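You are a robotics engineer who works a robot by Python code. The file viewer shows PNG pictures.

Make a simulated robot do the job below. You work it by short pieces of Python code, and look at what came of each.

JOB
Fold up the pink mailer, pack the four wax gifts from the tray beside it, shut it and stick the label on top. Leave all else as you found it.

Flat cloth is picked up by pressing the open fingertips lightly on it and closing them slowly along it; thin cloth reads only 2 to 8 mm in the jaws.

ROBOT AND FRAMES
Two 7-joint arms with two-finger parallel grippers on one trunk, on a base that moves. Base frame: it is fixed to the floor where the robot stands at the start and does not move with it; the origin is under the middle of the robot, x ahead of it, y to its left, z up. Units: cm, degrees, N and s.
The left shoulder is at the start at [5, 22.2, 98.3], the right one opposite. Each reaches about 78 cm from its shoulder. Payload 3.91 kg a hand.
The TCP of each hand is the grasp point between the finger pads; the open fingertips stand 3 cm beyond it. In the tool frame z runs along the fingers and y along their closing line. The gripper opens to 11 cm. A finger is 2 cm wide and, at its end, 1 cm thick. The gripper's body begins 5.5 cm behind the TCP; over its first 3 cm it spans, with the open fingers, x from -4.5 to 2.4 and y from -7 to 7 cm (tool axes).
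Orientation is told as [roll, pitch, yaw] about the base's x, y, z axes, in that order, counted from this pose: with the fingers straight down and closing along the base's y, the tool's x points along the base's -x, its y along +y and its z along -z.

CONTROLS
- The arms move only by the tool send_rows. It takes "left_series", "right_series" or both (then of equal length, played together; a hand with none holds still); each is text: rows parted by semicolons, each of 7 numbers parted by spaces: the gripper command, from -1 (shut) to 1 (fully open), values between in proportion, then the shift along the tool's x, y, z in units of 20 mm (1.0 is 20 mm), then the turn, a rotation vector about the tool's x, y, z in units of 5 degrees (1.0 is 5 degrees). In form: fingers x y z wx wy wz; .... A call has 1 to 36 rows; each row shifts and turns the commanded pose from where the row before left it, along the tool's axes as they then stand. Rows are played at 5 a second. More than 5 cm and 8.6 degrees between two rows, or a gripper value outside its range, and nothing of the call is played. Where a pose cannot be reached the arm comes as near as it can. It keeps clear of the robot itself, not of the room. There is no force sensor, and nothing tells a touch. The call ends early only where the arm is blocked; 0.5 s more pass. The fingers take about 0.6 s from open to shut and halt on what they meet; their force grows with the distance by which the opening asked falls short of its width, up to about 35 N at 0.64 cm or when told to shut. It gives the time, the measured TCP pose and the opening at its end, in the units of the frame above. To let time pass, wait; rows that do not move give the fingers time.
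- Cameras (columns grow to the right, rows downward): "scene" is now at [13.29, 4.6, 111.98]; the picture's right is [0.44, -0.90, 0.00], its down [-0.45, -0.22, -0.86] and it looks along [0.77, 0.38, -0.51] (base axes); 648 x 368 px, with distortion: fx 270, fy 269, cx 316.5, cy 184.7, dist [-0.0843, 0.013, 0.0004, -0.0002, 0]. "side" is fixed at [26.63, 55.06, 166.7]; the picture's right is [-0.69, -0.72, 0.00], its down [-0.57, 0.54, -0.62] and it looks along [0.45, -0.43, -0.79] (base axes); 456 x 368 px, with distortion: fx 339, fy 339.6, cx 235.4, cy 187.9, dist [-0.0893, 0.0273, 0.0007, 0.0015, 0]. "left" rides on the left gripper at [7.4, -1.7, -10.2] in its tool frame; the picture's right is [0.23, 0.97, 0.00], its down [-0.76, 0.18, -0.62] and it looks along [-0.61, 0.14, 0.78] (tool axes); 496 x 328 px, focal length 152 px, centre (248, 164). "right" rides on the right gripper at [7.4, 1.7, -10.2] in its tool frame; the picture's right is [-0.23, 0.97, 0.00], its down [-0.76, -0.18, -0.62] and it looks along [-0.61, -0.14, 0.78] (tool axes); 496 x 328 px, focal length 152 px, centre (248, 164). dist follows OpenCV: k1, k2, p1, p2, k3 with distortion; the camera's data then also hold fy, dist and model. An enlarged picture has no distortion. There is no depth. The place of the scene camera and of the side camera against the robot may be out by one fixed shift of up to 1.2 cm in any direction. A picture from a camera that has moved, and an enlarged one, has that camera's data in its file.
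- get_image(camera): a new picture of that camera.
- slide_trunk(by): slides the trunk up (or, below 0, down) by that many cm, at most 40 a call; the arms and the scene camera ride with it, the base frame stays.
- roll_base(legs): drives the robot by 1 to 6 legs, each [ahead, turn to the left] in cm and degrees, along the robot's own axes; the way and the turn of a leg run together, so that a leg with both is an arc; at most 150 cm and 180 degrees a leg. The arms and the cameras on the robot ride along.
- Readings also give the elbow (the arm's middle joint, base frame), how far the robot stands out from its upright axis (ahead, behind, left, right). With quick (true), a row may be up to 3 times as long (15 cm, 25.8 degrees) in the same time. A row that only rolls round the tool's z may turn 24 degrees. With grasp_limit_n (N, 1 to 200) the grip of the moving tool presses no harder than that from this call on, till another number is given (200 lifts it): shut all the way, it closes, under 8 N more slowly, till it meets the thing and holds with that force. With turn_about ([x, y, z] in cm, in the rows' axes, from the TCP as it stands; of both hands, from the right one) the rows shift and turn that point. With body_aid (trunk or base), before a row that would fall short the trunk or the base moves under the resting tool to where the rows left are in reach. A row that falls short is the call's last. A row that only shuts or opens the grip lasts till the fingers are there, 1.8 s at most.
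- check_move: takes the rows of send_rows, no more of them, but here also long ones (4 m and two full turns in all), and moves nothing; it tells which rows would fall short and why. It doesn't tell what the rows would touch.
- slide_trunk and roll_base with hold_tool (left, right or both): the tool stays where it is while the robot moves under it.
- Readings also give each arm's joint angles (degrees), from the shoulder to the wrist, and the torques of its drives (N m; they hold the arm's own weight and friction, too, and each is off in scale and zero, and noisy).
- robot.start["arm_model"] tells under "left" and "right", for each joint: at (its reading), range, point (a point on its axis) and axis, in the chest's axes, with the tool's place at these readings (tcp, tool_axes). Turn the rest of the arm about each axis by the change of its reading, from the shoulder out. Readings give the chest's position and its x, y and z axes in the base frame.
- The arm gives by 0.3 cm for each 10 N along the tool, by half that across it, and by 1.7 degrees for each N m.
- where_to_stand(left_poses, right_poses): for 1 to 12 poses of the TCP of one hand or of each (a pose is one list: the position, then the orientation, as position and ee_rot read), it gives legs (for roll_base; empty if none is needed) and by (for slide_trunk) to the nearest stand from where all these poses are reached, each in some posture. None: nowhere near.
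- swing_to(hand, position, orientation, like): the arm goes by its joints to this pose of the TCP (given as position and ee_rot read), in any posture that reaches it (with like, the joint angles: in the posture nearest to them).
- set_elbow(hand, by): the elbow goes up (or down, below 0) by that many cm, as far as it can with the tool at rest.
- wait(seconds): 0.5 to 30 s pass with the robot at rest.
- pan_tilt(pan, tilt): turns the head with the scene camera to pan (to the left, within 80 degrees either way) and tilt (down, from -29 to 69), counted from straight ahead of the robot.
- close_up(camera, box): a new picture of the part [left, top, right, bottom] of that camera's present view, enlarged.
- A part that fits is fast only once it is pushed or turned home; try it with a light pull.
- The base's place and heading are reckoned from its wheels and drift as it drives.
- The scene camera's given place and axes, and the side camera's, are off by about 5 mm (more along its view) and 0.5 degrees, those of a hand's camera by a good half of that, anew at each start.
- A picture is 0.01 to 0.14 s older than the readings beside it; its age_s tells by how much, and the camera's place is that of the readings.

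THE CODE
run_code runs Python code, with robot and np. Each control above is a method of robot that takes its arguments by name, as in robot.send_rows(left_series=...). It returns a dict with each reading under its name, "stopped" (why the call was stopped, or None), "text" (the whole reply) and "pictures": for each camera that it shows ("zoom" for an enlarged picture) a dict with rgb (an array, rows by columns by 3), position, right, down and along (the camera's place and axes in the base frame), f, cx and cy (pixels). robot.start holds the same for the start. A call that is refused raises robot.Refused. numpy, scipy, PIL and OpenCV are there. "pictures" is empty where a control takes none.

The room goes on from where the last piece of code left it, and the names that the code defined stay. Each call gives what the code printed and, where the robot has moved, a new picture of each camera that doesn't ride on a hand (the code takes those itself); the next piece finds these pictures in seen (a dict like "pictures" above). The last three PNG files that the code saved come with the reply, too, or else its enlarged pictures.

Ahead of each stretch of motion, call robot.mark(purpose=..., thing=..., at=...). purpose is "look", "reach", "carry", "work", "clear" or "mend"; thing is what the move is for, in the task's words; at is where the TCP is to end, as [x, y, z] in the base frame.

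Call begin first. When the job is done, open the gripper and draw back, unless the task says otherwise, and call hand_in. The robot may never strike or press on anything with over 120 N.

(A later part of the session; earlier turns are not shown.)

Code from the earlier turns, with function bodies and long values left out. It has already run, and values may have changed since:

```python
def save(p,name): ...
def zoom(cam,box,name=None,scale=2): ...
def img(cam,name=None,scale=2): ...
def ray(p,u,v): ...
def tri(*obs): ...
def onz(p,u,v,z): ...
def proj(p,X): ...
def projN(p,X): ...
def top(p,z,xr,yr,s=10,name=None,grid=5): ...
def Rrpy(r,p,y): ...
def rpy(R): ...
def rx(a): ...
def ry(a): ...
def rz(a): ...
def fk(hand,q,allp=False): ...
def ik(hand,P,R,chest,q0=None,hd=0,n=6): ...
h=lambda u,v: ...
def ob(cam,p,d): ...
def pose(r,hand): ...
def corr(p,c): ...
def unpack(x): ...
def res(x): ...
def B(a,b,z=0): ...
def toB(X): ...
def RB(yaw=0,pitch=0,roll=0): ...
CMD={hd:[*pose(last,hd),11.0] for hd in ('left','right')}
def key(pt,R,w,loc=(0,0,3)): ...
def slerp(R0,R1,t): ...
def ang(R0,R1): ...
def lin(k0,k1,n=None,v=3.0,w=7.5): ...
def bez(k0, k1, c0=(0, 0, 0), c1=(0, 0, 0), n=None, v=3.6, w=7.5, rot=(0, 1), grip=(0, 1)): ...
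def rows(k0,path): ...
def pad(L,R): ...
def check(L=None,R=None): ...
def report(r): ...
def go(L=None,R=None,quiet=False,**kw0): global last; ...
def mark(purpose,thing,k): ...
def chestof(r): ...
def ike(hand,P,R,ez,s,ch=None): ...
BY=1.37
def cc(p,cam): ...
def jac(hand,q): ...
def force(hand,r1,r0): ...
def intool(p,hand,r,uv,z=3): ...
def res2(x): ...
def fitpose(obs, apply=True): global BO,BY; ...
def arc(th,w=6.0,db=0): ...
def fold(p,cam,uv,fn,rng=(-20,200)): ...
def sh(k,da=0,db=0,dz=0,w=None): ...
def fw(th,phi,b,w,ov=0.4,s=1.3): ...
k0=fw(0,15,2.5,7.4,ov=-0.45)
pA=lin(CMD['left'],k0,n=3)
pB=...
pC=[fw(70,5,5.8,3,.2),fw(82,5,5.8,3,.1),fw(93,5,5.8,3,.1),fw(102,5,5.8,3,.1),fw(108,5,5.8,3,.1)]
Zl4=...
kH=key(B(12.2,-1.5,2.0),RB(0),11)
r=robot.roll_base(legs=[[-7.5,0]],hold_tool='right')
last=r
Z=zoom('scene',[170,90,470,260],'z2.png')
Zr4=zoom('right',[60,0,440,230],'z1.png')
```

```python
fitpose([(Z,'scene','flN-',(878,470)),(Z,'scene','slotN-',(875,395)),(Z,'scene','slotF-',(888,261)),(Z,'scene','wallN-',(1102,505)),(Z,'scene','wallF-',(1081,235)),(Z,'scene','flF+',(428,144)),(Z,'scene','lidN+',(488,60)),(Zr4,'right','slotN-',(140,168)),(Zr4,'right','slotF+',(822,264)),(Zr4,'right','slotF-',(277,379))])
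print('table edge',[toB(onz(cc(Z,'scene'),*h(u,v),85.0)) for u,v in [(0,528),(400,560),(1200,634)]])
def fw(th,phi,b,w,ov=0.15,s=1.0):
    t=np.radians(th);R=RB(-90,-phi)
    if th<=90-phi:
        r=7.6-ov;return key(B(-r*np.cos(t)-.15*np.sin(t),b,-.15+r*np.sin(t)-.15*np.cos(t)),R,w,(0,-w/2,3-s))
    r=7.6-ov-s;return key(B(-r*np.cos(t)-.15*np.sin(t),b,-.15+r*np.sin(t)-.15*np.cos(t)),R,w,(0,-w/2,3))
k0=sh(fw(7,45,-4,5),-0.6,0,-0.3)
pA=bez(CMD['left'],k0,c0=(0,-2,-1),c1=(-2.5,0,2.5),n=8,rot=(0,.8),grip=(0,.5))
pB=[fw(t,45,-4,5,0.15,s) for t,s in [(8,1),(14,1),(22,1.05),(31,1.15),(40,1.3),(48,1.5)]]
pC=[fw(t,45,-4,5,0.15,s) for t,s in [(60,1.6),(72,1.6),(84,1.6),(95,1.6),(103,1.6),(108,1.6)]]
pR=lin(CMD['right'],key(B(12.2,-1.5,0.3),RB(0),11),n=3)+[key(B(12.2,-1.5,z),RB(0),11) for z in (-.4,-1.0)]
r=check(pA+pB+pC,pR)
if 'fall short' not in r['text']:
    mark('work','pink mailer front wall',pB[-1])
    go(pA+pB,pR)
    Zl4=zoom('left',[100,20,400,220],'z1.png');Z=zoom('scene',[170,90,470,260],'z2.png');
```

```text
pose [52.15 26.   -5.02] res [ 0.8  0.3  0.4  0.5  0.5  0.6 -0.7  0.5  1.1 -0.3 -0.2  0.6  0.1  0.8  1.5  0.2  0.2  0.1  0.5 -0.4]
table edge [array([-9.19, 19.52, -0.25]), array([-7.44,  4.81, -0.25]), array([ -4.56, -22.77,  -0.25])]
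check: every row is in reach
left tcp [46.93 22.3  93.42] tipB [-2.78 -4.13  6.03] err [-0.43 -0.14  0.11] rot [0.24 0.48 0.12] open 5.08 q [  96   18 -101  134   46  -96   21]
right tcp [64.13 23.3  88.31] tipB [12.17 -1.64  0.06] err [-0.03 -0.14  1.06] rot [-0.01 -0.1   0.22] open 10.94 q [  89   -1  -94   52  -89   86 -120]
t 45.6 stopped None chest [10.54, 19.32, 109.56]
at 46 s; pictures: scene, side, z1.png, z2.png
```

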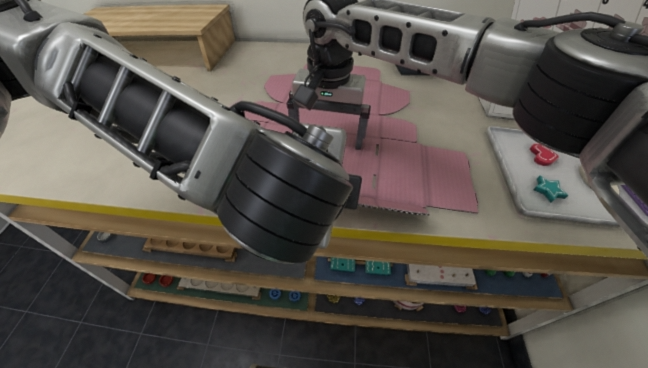

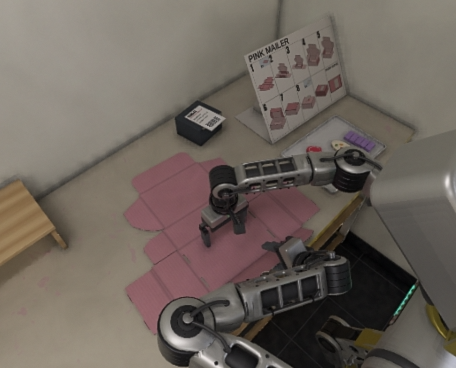

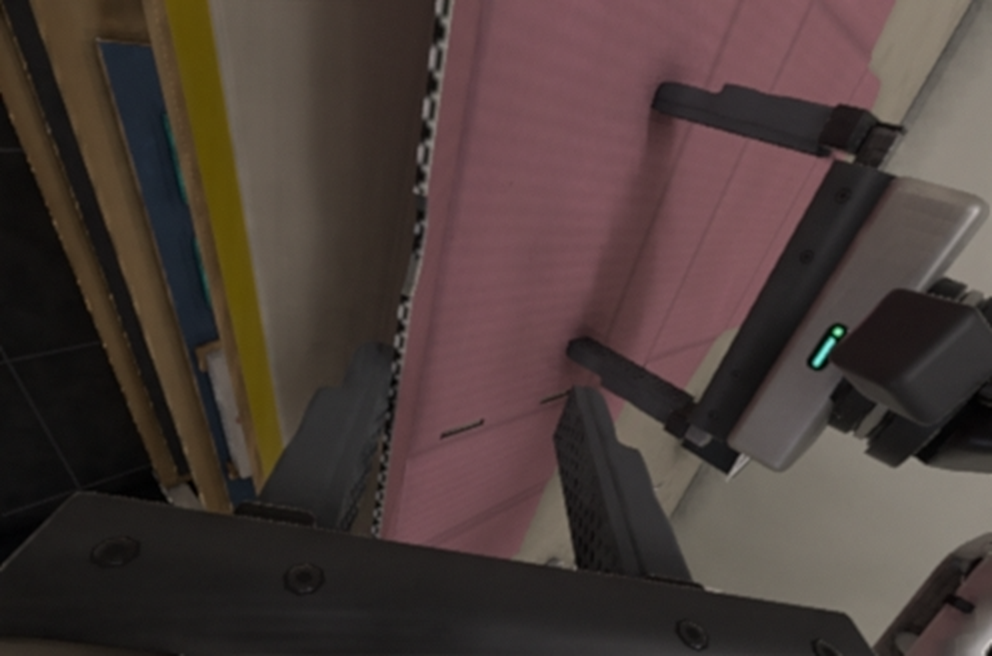

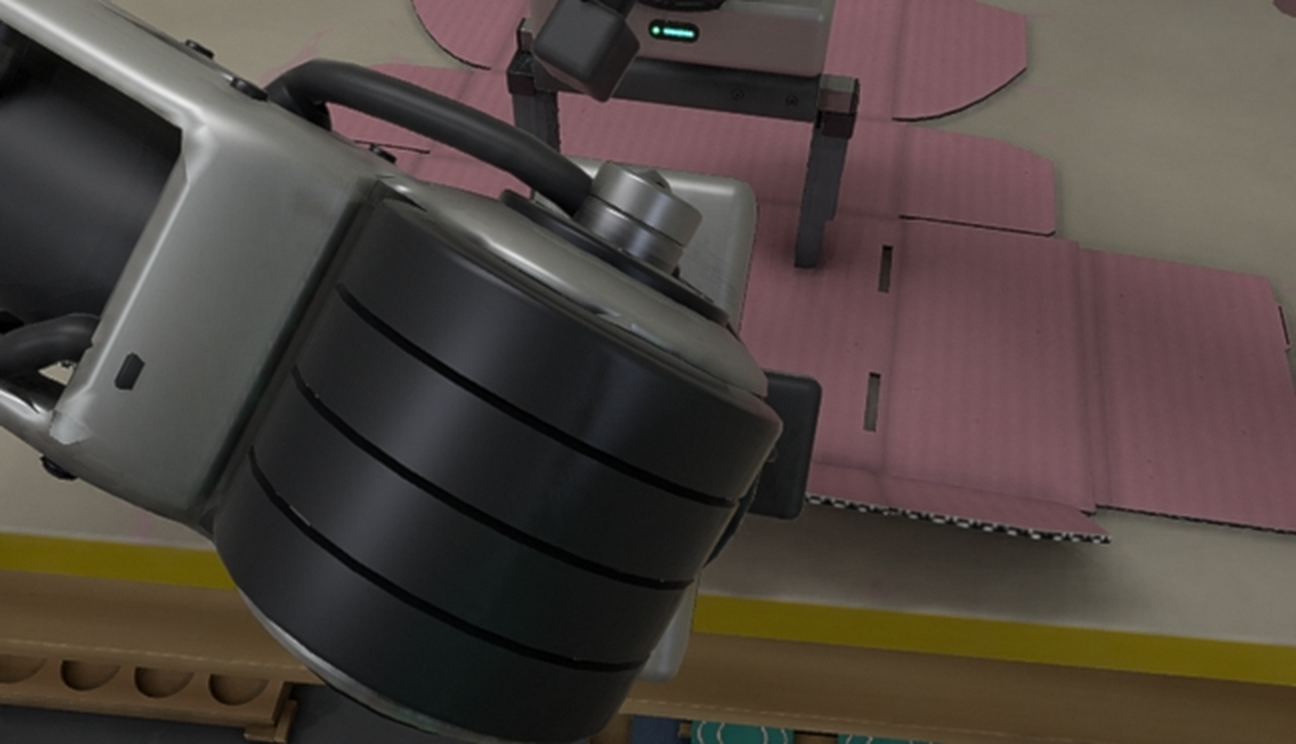

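```python
pC=[fw(t,45,-4,5,0.15,s) for t,s in [(58,1.6),(70,1.6),(83,1.6),(96,1.6),(107,1.6),(114,1.6)]]
mark('work','pink mailer front wall',pC[-1])
go(pC,None)
Zl4=zoom('left',[100,20,400,220],'z1.png');Z=zoom('scene',[170,90,470,260],'z2.png');Zs=zoom('side',[150,220,310,350],'z3.png')
```

```text
left tcp [53.39 21.64 94.64] tipB [ 3.73 -4.23  7.26] err [-0.28 -0.24  0.25] rot [0.21 0.08 0.02] open 5.02 q [  97   20 -100  123   47  -86   10]
right tcp [64.14 23.3  88.31] tipB [12.19 -1.64  0.06] err [-0.02 -0.14  1.06] rot [-0.02 -0.2   0.22] open 10.95 q [  89   -1  -94   52  -89   86 -120]
t 47.3 stopped None chest [10.6, 19.34, 109.79]
at 47 s; pictures: scene, side, z1.png, z2.png, z3.png
```

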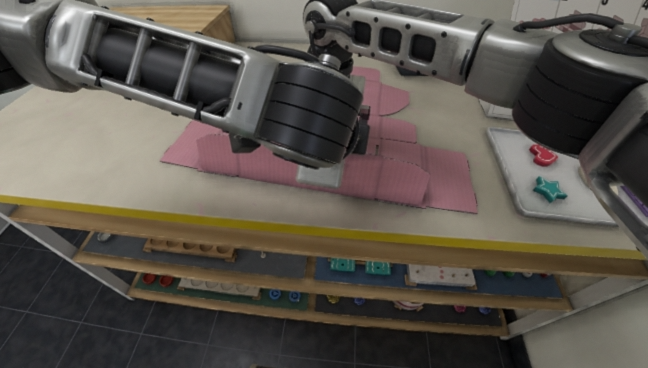

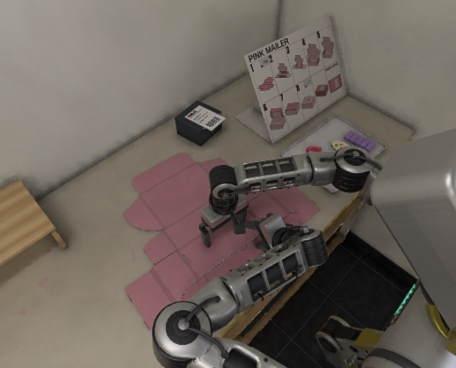

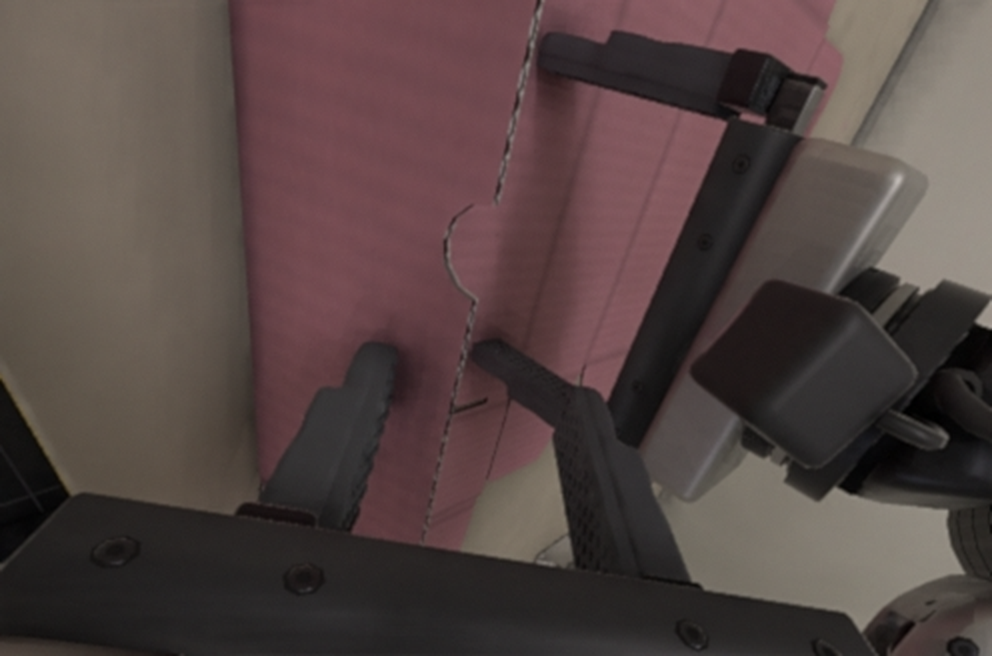

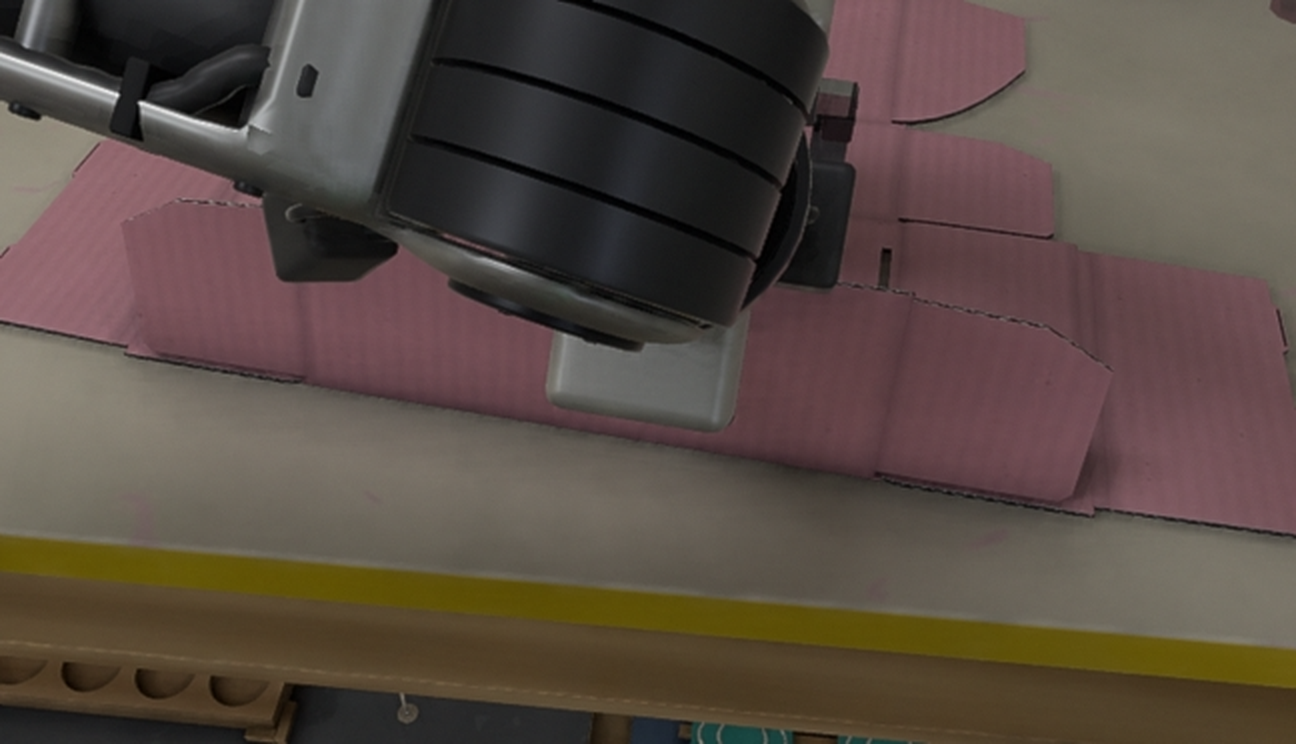

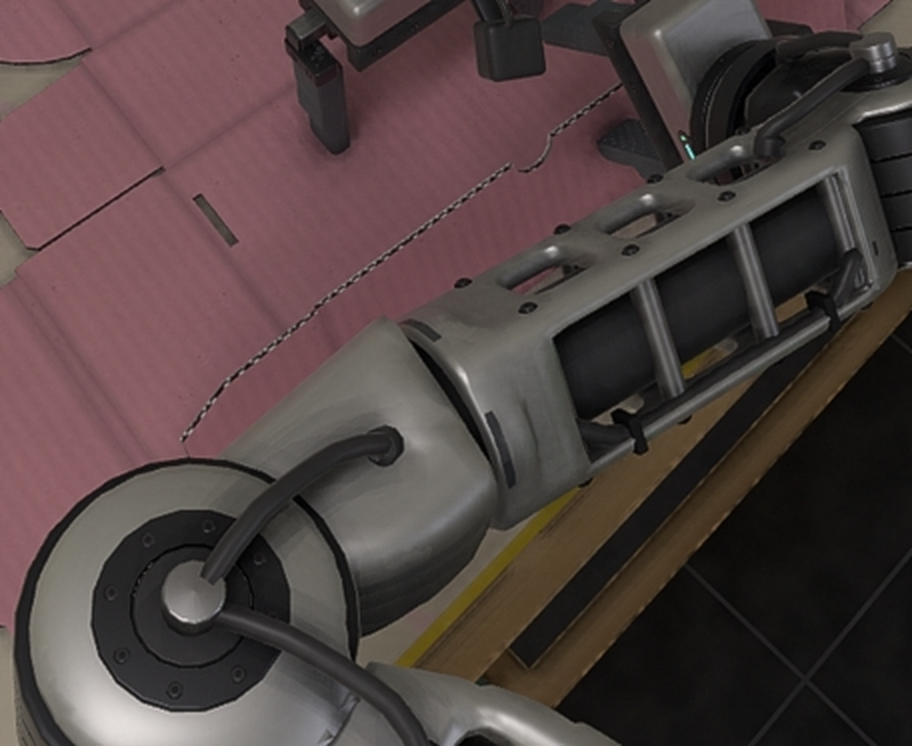

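```python
fwp=lambda b:(lambda t:(-7.6*np.cos(t),b,-.13+7.6*np.sin(t)))
print(fold(Zl4,'left',(497,203),fwp(1.15)),fold(Zl4,'left',(474,301),fwp(-1.15)),fold(Z,'scene',(912,293),fwp(-11.55)))
p=[fw(t,ph,-4,5,0.15,1.6) for t,ph in [(106,42),(95,38),(84,34),(74,30)]]
mark('reach','pink mailer front wall (to pinch it)',p[-1])
go(p,None)
Zl4=zoom('left',[100,20,400,220],'z1.png');Z=zoom('scene',[170,90,470,260],'z2.png')
```

```text
(np.float64(113.75), np.float64(1.0)) (np.float64(112.25), np.float64(0.0)) (np.float64(115.25), np.float64(0.0))
left tcp [50.61 22.06 94.54] tipB [ 0.32 -4.06  6.7 ] err [-0.1  -0.06  0.01] rot [ 0.08 -0.21  0.02] open 5.02 q [ 97  21 -94 121  65 -87   4]
right tcp [64.15 23.3  88.31] tipB [12.19 -1.64  0.06] err [-0.01 -0.14  1.06] rot [-0.01 -0.1   0.22] open 10.95 q [  89   -1  -94   52  -89   86 -120]
t 48.4 stopped None chest [10.64, 19.34, 109.79]
at 48 s; pictures: scene, side, z1.png, z2.png
```

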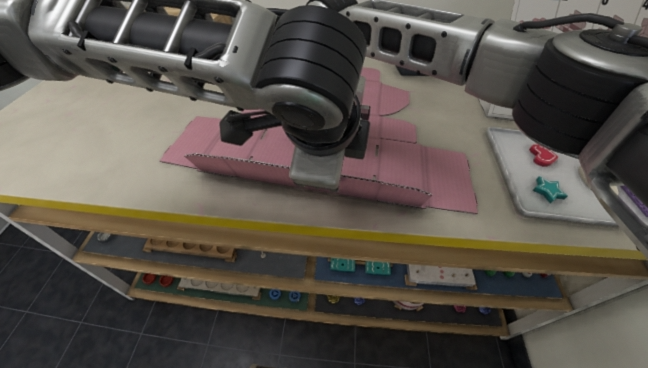

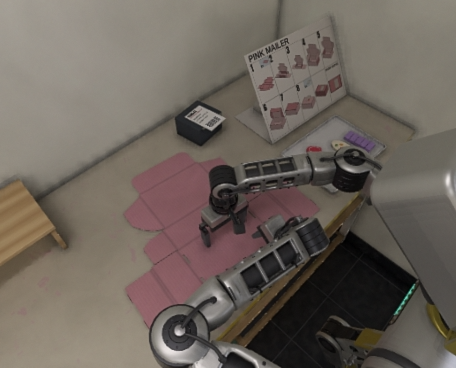

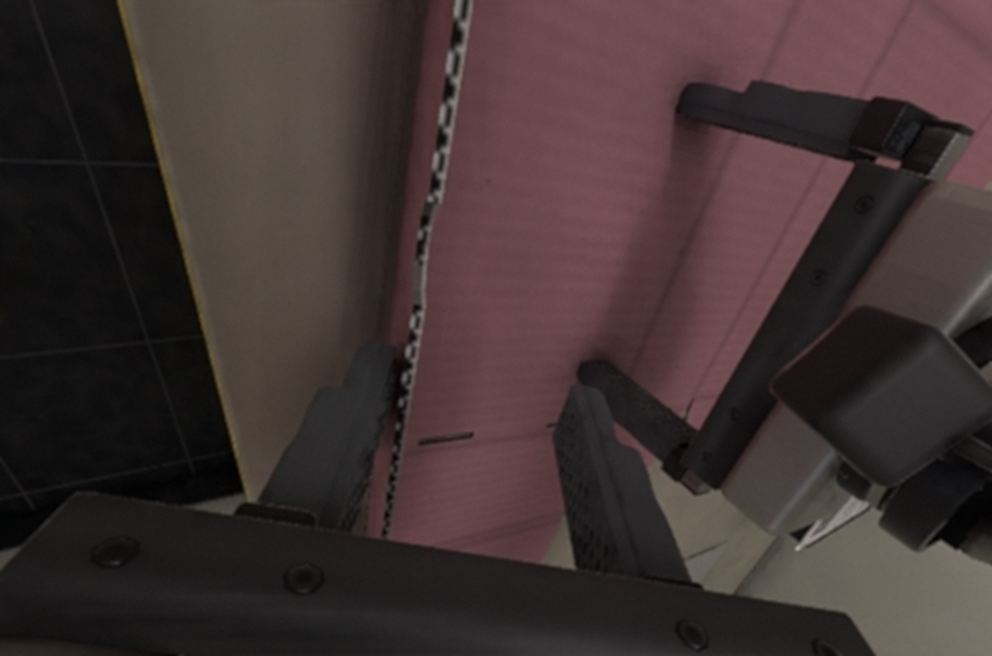

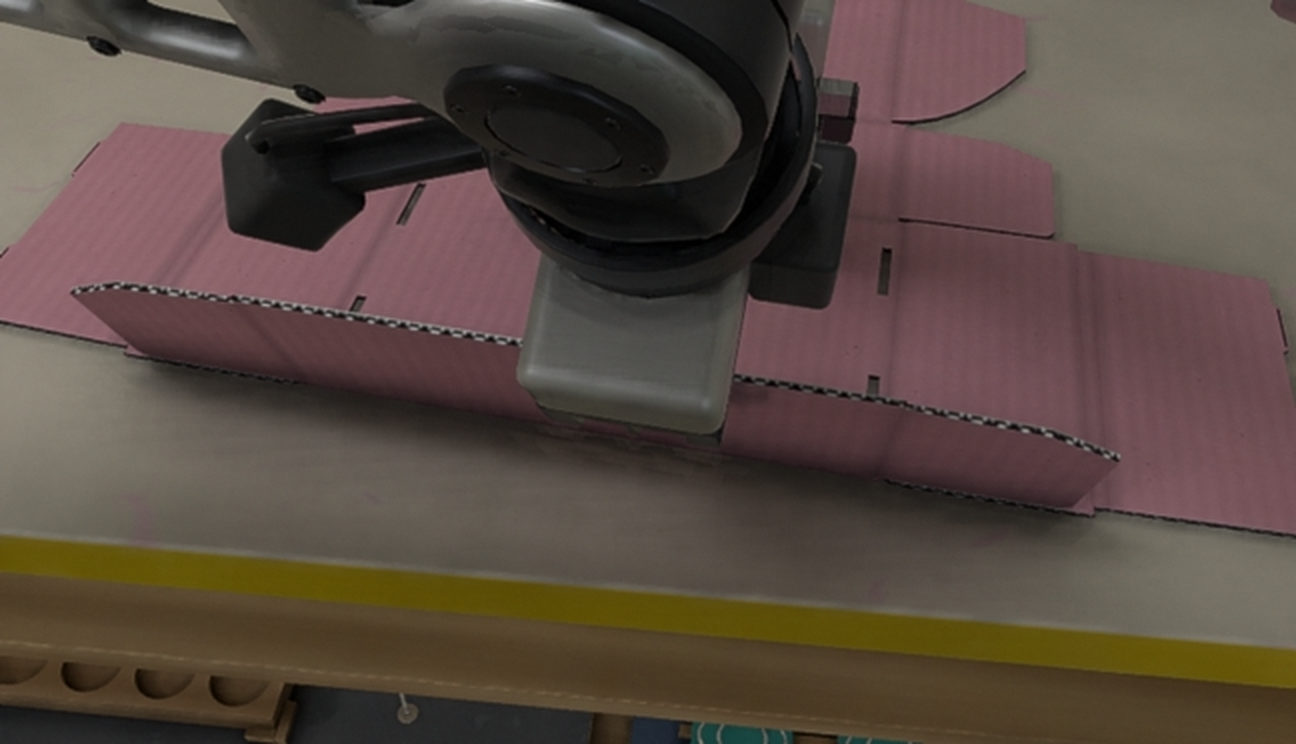

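```python
print(fold(Z,'scene',(903,403),fwp(-11.55)),fold(Z,'scene',(232,298),fwp(11.55)),fold(Zl4,'left',(431,205),fwp(1.15)))
zoom('left',[190,110,260,170],'z1.png');zoom('right',[150,0,496,150],'z2.png');zoom('side',[230,230,290,280],'z3.png');
```

```text
(np.float64(71.75), np.float64(1.4)) (np.float64(71.5), np.float64(1.9)) (np.float64(70.75), np.float64(0.9))
at 48 s; pictures: z1.png, z2.png, z3.png
```

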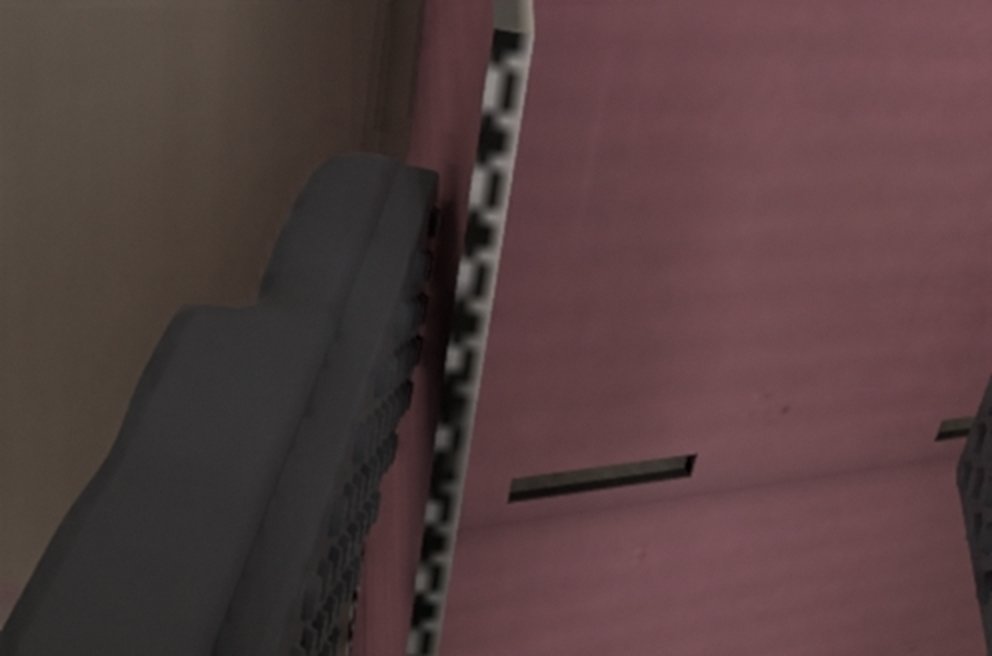

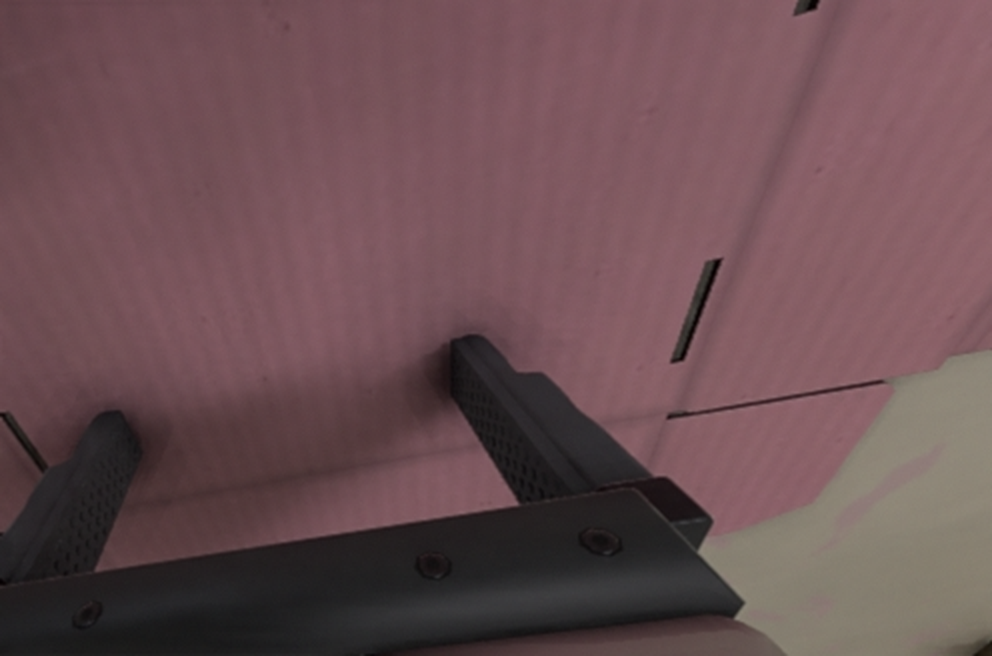

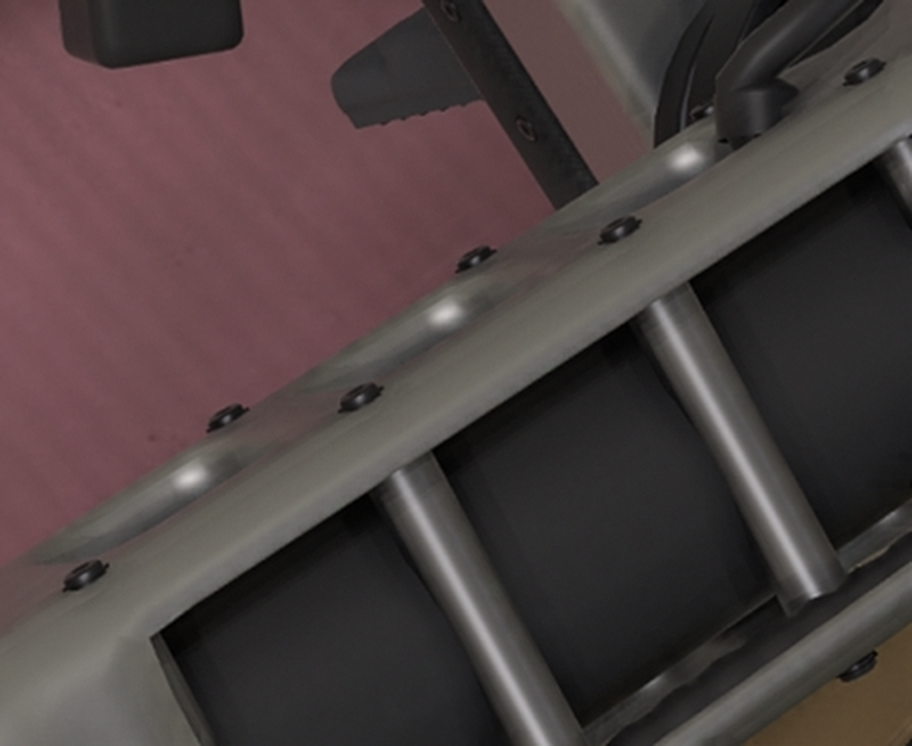

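```python
p=[fw(t,30,-4,5,0.15,1.6) for t in (65,57,50)]
mark('look','spring-back of the front wall',p[-1])
go(p,None)
Zl4=zoom('left',[100,20,400,220],'z1.png');Z=zoom('scene',[170,90,470,260],'z2.png')
```

```text
left tcp [48.22 22.27 93.31] tipB [-2.09 -4.06  5.46] err [-0.15 -0.06  0.14] rot [ 0.   -0.    0.12] open 5.01 q [ 97  21 -96 126  63 -88  10]
right tcp [64.15 23.3  88.31] tipB [12.19 -1.64  0.06] err [-0.01 -0.14  1.06] rot [-0.01 -0.1   0.22] open 10.95 q [  89   -1  -94   52  -89   86 -120]
t 49.5 stopped None chest [10.64, 19.34, 109.82]
at 49 s; pictures: scene, side, z1.png, z2.png
```

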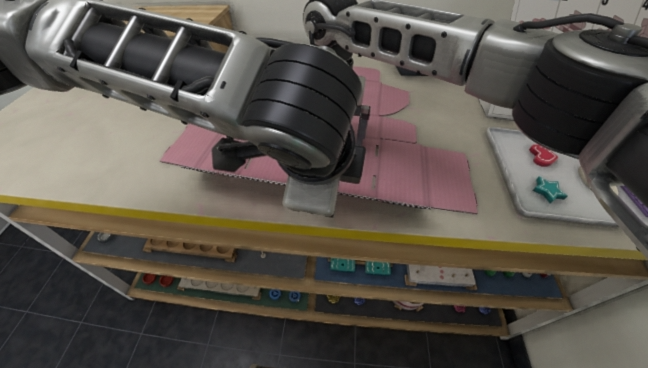

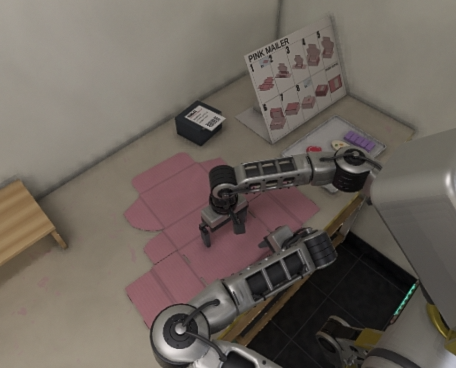

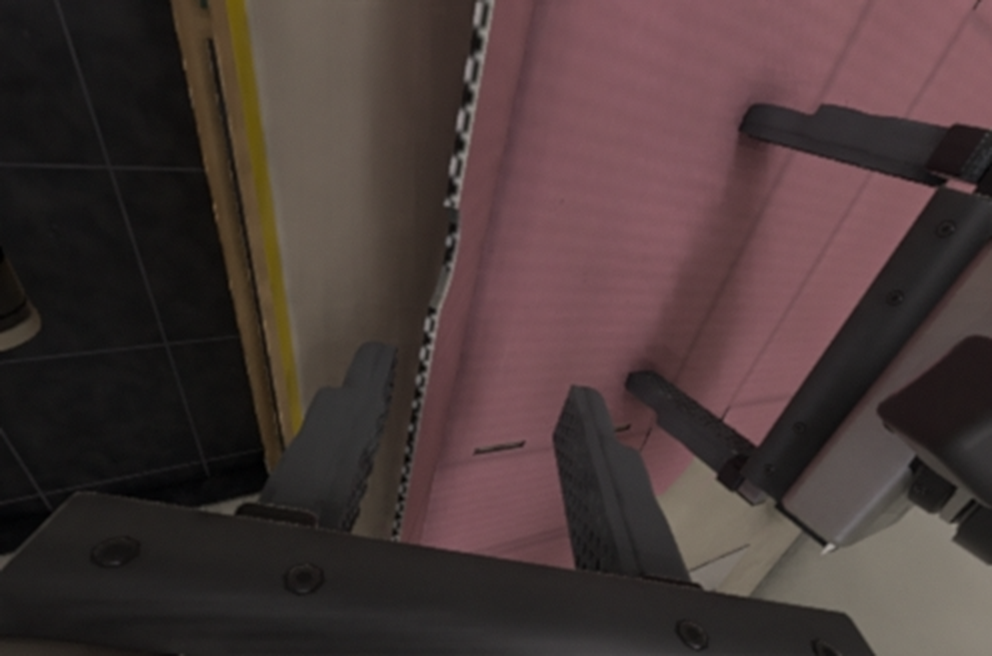

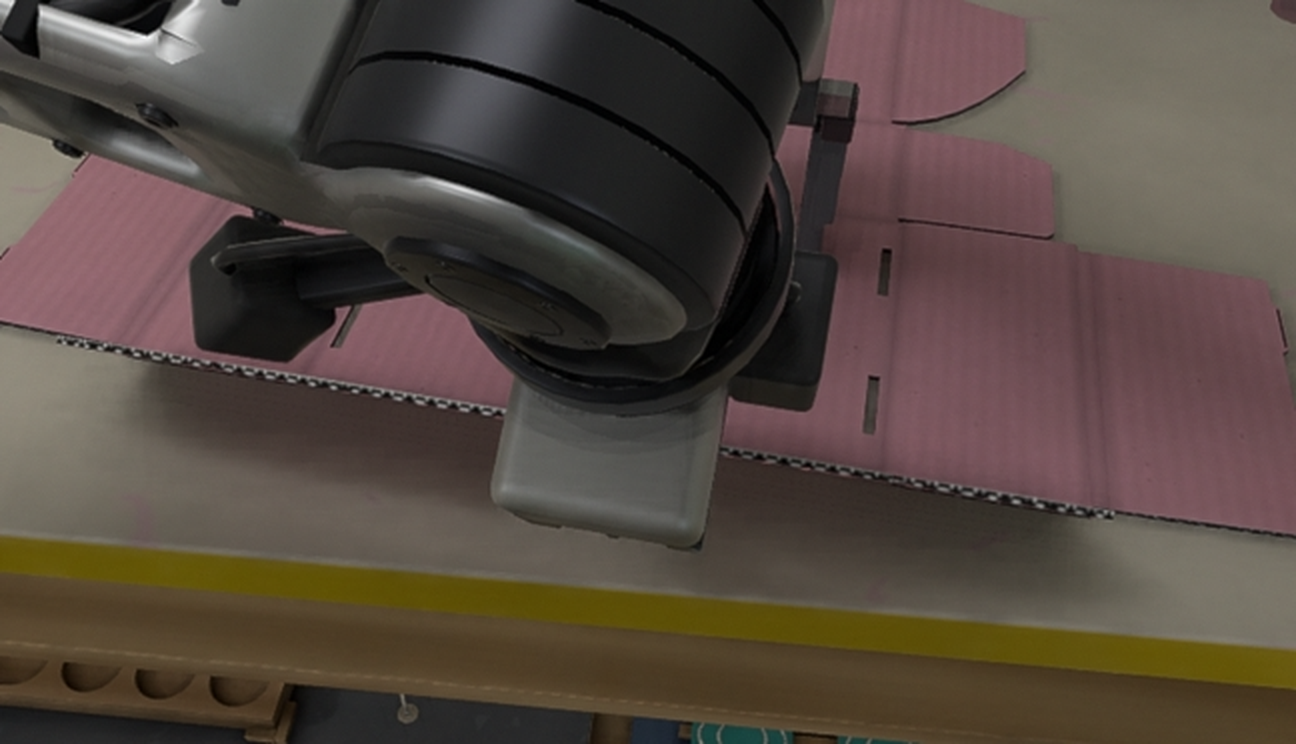

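```python
print('rest',fold(Zl4,'left',(450,208),fwp(1.15)),fold(Z,'scene',(1113,515),lambda t:(-5.9*np.cos(t),-18.7,-.13+5.9*np.sin(t))))
def tipkey(pt,n,R,w,fingers=(-1,)):
    # place the hand so that the fingertip corner that reaches furthest along n lies at pt (x of the tool kept in the middle)
    c=[np.array([0,s*(w/2+d),z]) for s in fingers for d,z in ((0,3),(.85,3),(1,2.8))]
    l=max(c,key=lambda l:(R@l)@n+1e-3*(-abs(l[1])))
    return key(pt,R,w,l)
def fw2(th,phi,b,w,r=5.8):
    t=np.radians(th);u=np.array([-np.cos(t),0,np.sin(t)]);n=np.array([np.sin(t),0,np.cos(t)])
    return tipkey(B(*(np.array([0,b,-.13])+r*u-.14*n)),rz(BY)@n,RB(-90,-phi),w)
p=[fw(51,33,-5,4,0.15,1.6)]+[fw2(t,ph,-5.3,w) for t,ph,w in [(62,37,3.5),(78,41,3),(95,45,2.5),(112,45,2),(128,45,2),(142,45,2),(153,45,2),(160,45,2)]]
r=check(p)
if 'fall short' not in r['text']:
    mark('work','pink mailer front wall',p[-1])
    go(p,None)
    Zl4=zoom('left',[100,20,400,220],'z1.png');Z=zoom('scene',[170,90,470,260],'z2.png')
```

```text
rest (np.float64(53.25), np.float64(3.8)) (np.float64(53.5), np.float64(0.1))
check: every row is in reach
left tcp [55.53 20.32 91.44] tipB [ 5.97 -5.36  4.05] err [-0.73 -0.06  0.78] rot [ 0.23  0.38 -0.08] open 1.96 q [  95   17 -104  116   44  -81   10]
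right tcp [64.17 23.31 88.32] tipB [12.24 -1.63  0.07] err [ 0.   -0.13  1.07] rot [-0.15 -0.59  0.42] open 10.99 q [  89   -1  -94   51  -89   86 -120]
t 51.8 stopped None chest [10.44, 19.26, 109.49]
at 52 s; pictures: scene, side, z1.png, z2.png
```

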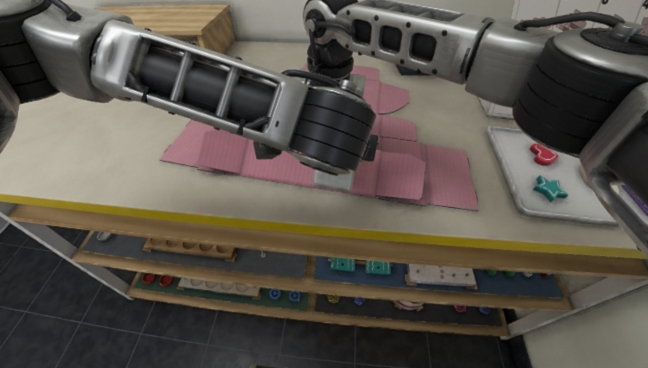

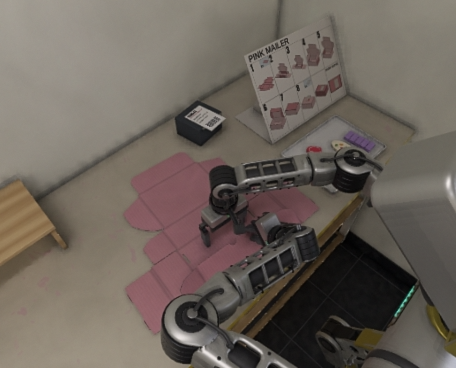

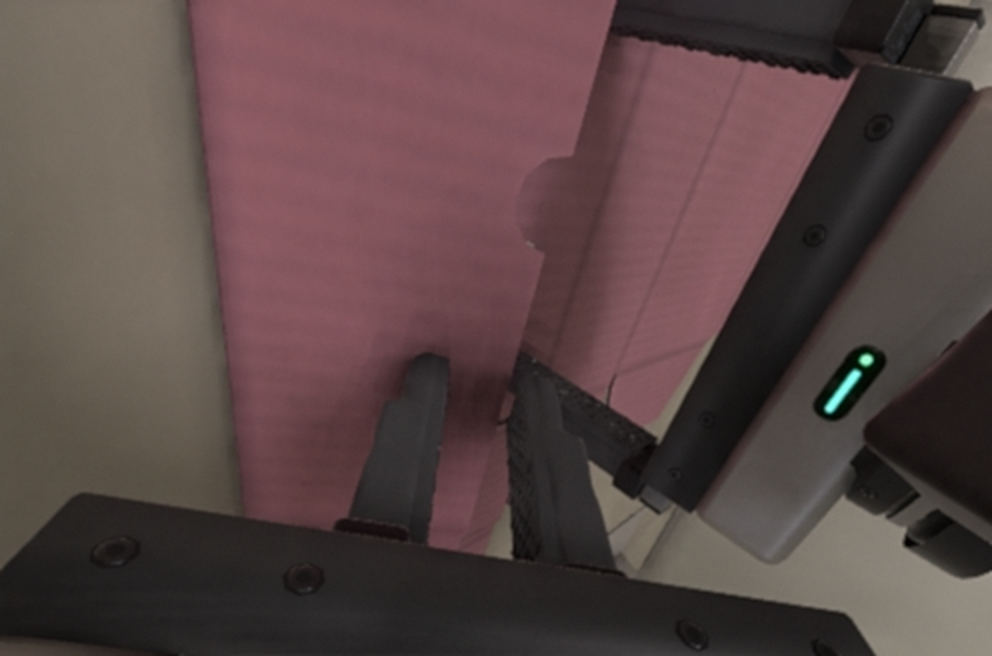

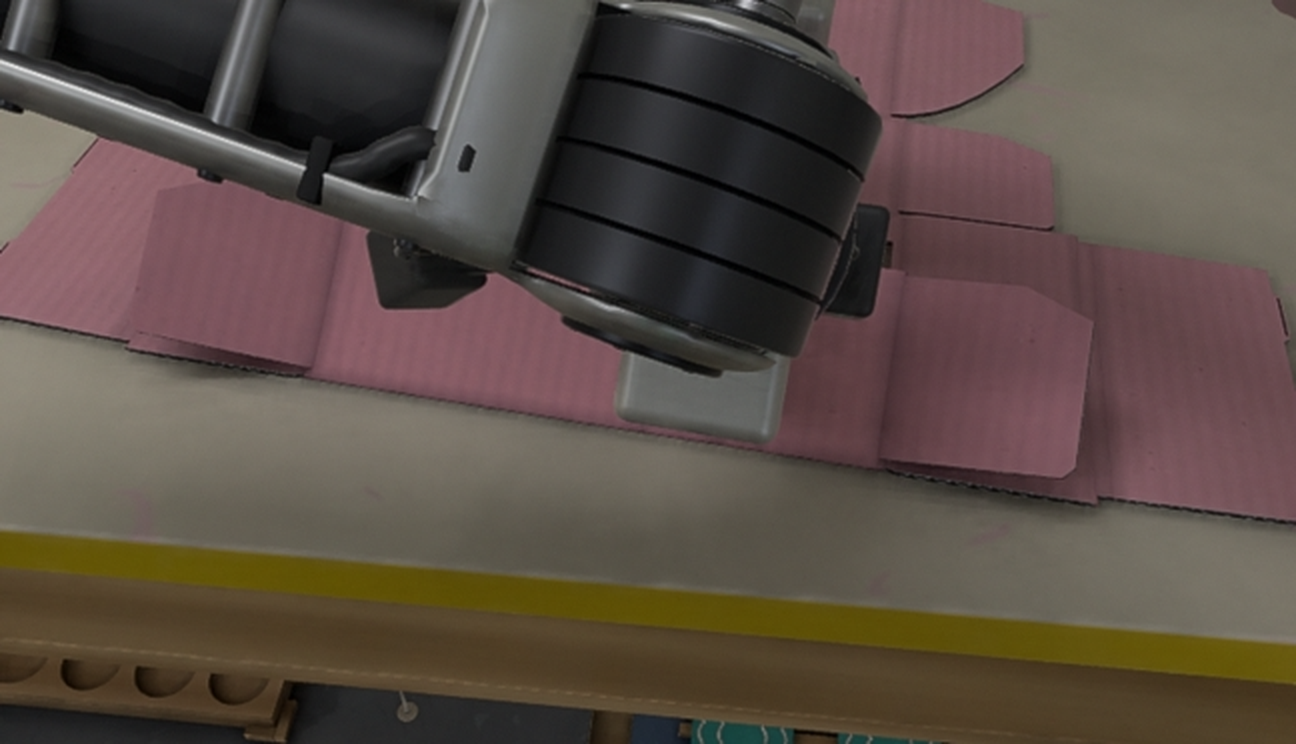

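```python
print(fold(Zl4,'left',(573,156),fwp(1.15)),fold(Zl4,'left',(543,252),fwp(-1.15)),fold(Z,'scene',(905,271),fwp(-11.55)))
print(last['left_joint torques'])
r1=last
Zs=zoom('side',[150,230,240,310],'z3.png')
p=[fw2(t,ph,-5.3,w) for t,ph,w in [(148,45,2),(132,45,2.5),(114,42,3.5),(98,37,4.5),(84,32,5),(72,28,5)]]
mark('reach','pink mailer front wall (to pinch it)',p[-1])
go(p,None)
Zl4=zoom('left',[100,20,400,220],'z1.png');Z=zoom('scene',[170,90,470,260],'z2.png')
```

```text
(np.float64(134.75), np.float64(2.3)) (np.float64(142.5), np.float64(6.0)) (np.float64(134.75), np.float64(4.5))
[8.38, 1.3, 1.67, -4.2, -1.11, 0.33, -0.04]
left tcp [50.43 20.89 94.47] tipB [ 0.13 -5.24  6.57] err [-0.14  0.06  0.05] rot [ 0.01  0.1  -0.08] open 5.0 q [ 98  19 -94 118  68 -86   4]
right tcp [63.99 23.34 88.3 ] tipB [12.03 -1.62  0.05] err [-0.18 -0.11  1.05] rot [-0.12 -0.19  0.32] open 10.99 q [  89   -1  -94   52  -89   87 -120]
t 54.1 stopped None chest [10.48, 19.37, 109.5]
at 54 s; pictures: scene, side, z3.png, z1.png, z2.png
```

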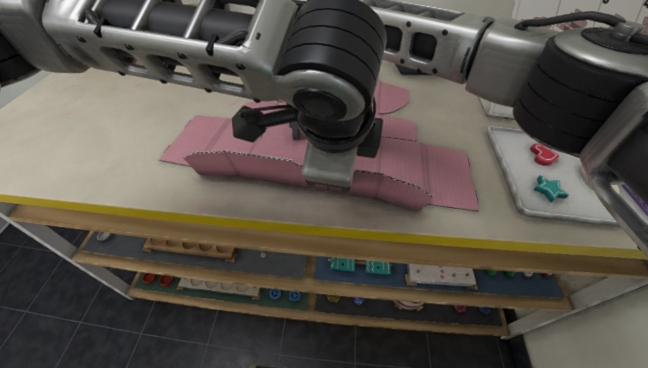

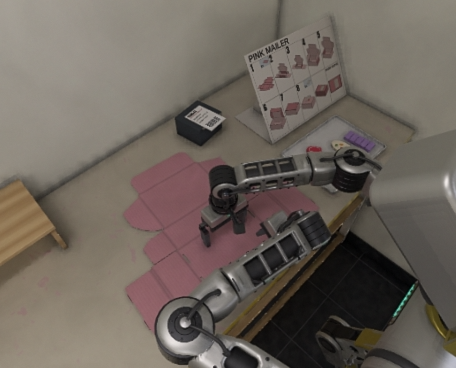

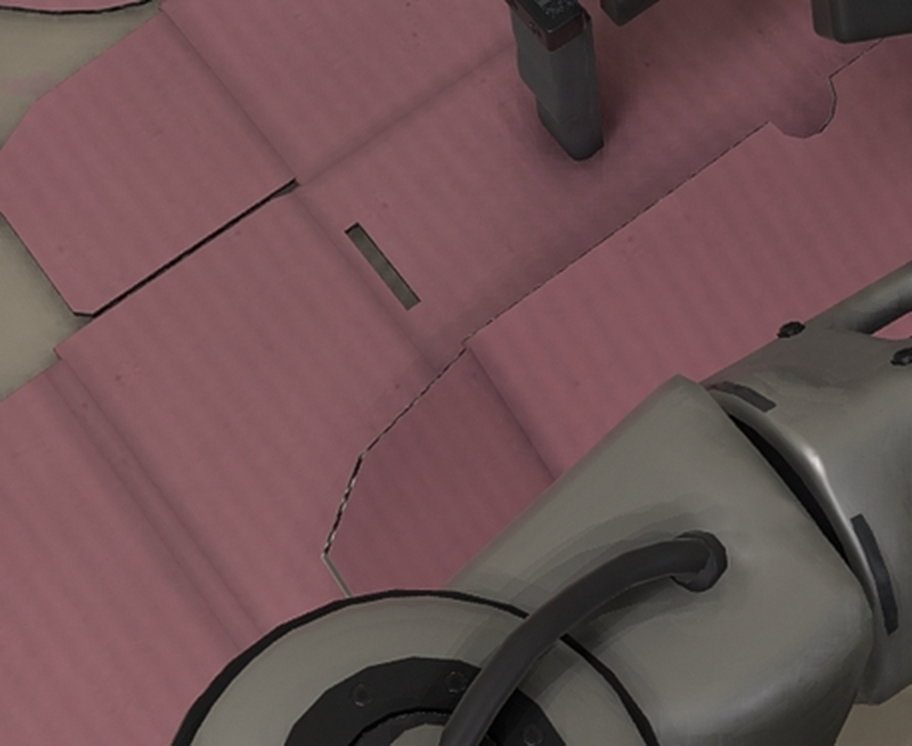

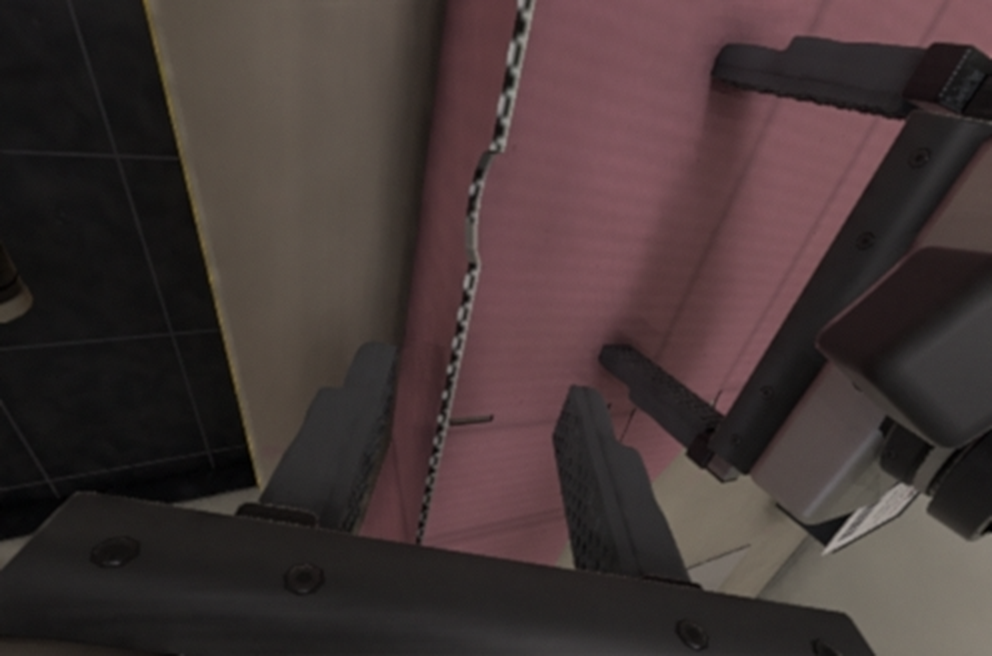

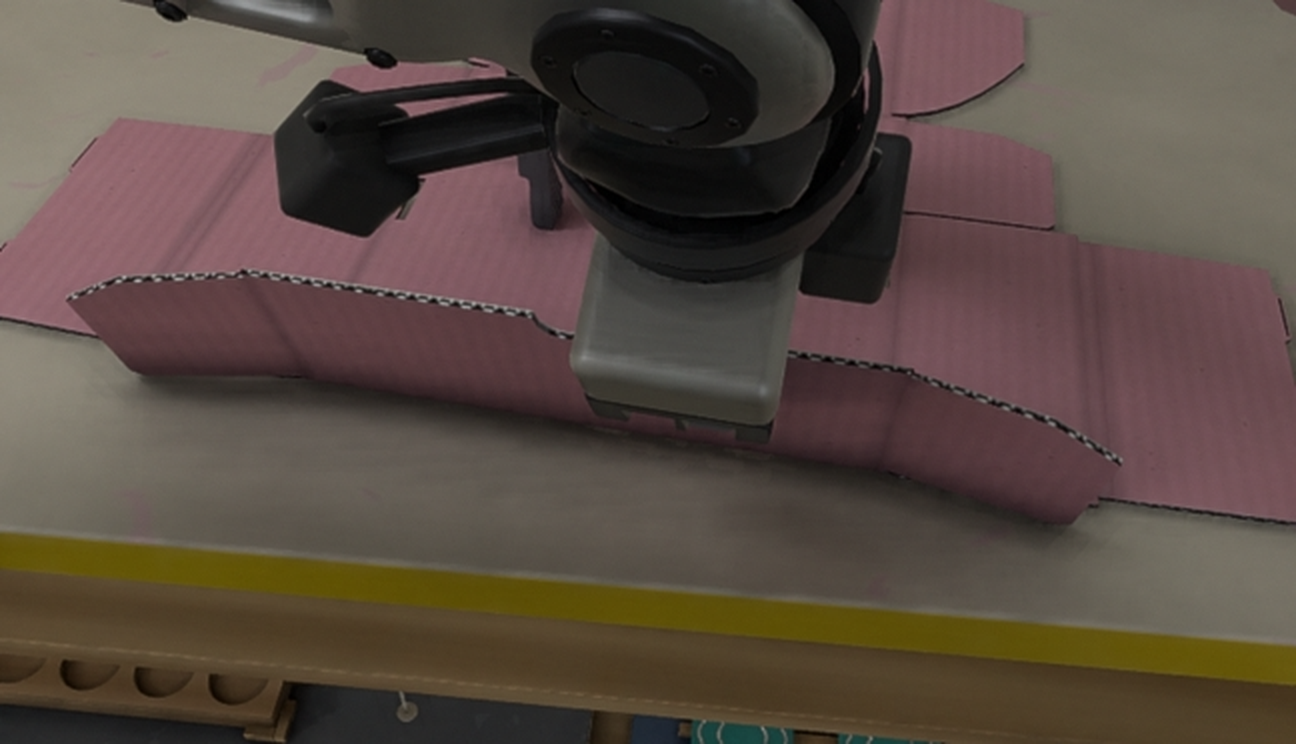

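```python
fitpose([(Z,'scene','flF-',(903,213)),(Z,'scene','wallF-',(1078,236)),(Z,'scene','wallN-',(1099,504)),(Z,'scene','flapF+',(119,118)),(Z,'scene','flapF-',(1269,270)),(Z,'scene','be-',(1051,155))])
print(fold(Z,'scene',(912,371),fwp(-11.55)),fold(Z,'scene',(243,271),fwp(11.55)),fold(Zl4,'left',(497,152),fwp(1.15)))
Za=zoom('scene',[370,175,445,218],'z1.png');Zb=zoom('scene',[175,145,250,188],'z2.png');Zs=zoom('side',[270,215,330,270],'z3.png')
```

```text
pose [52.39 25.88 -4.61] res [-1.  -1.   0.4 -0.3 -0.4 -0.4  0.6  1.2 -0.3  0.2  0.8  1.1]
(np.float64(77.5), np.float64(0.8)) (np.float64(77.5), np.float64(2.0)) (np.float64(76.5), np.float64(1.7))
at 54 s; pictures: z1.png, z2.png, z3.png
```

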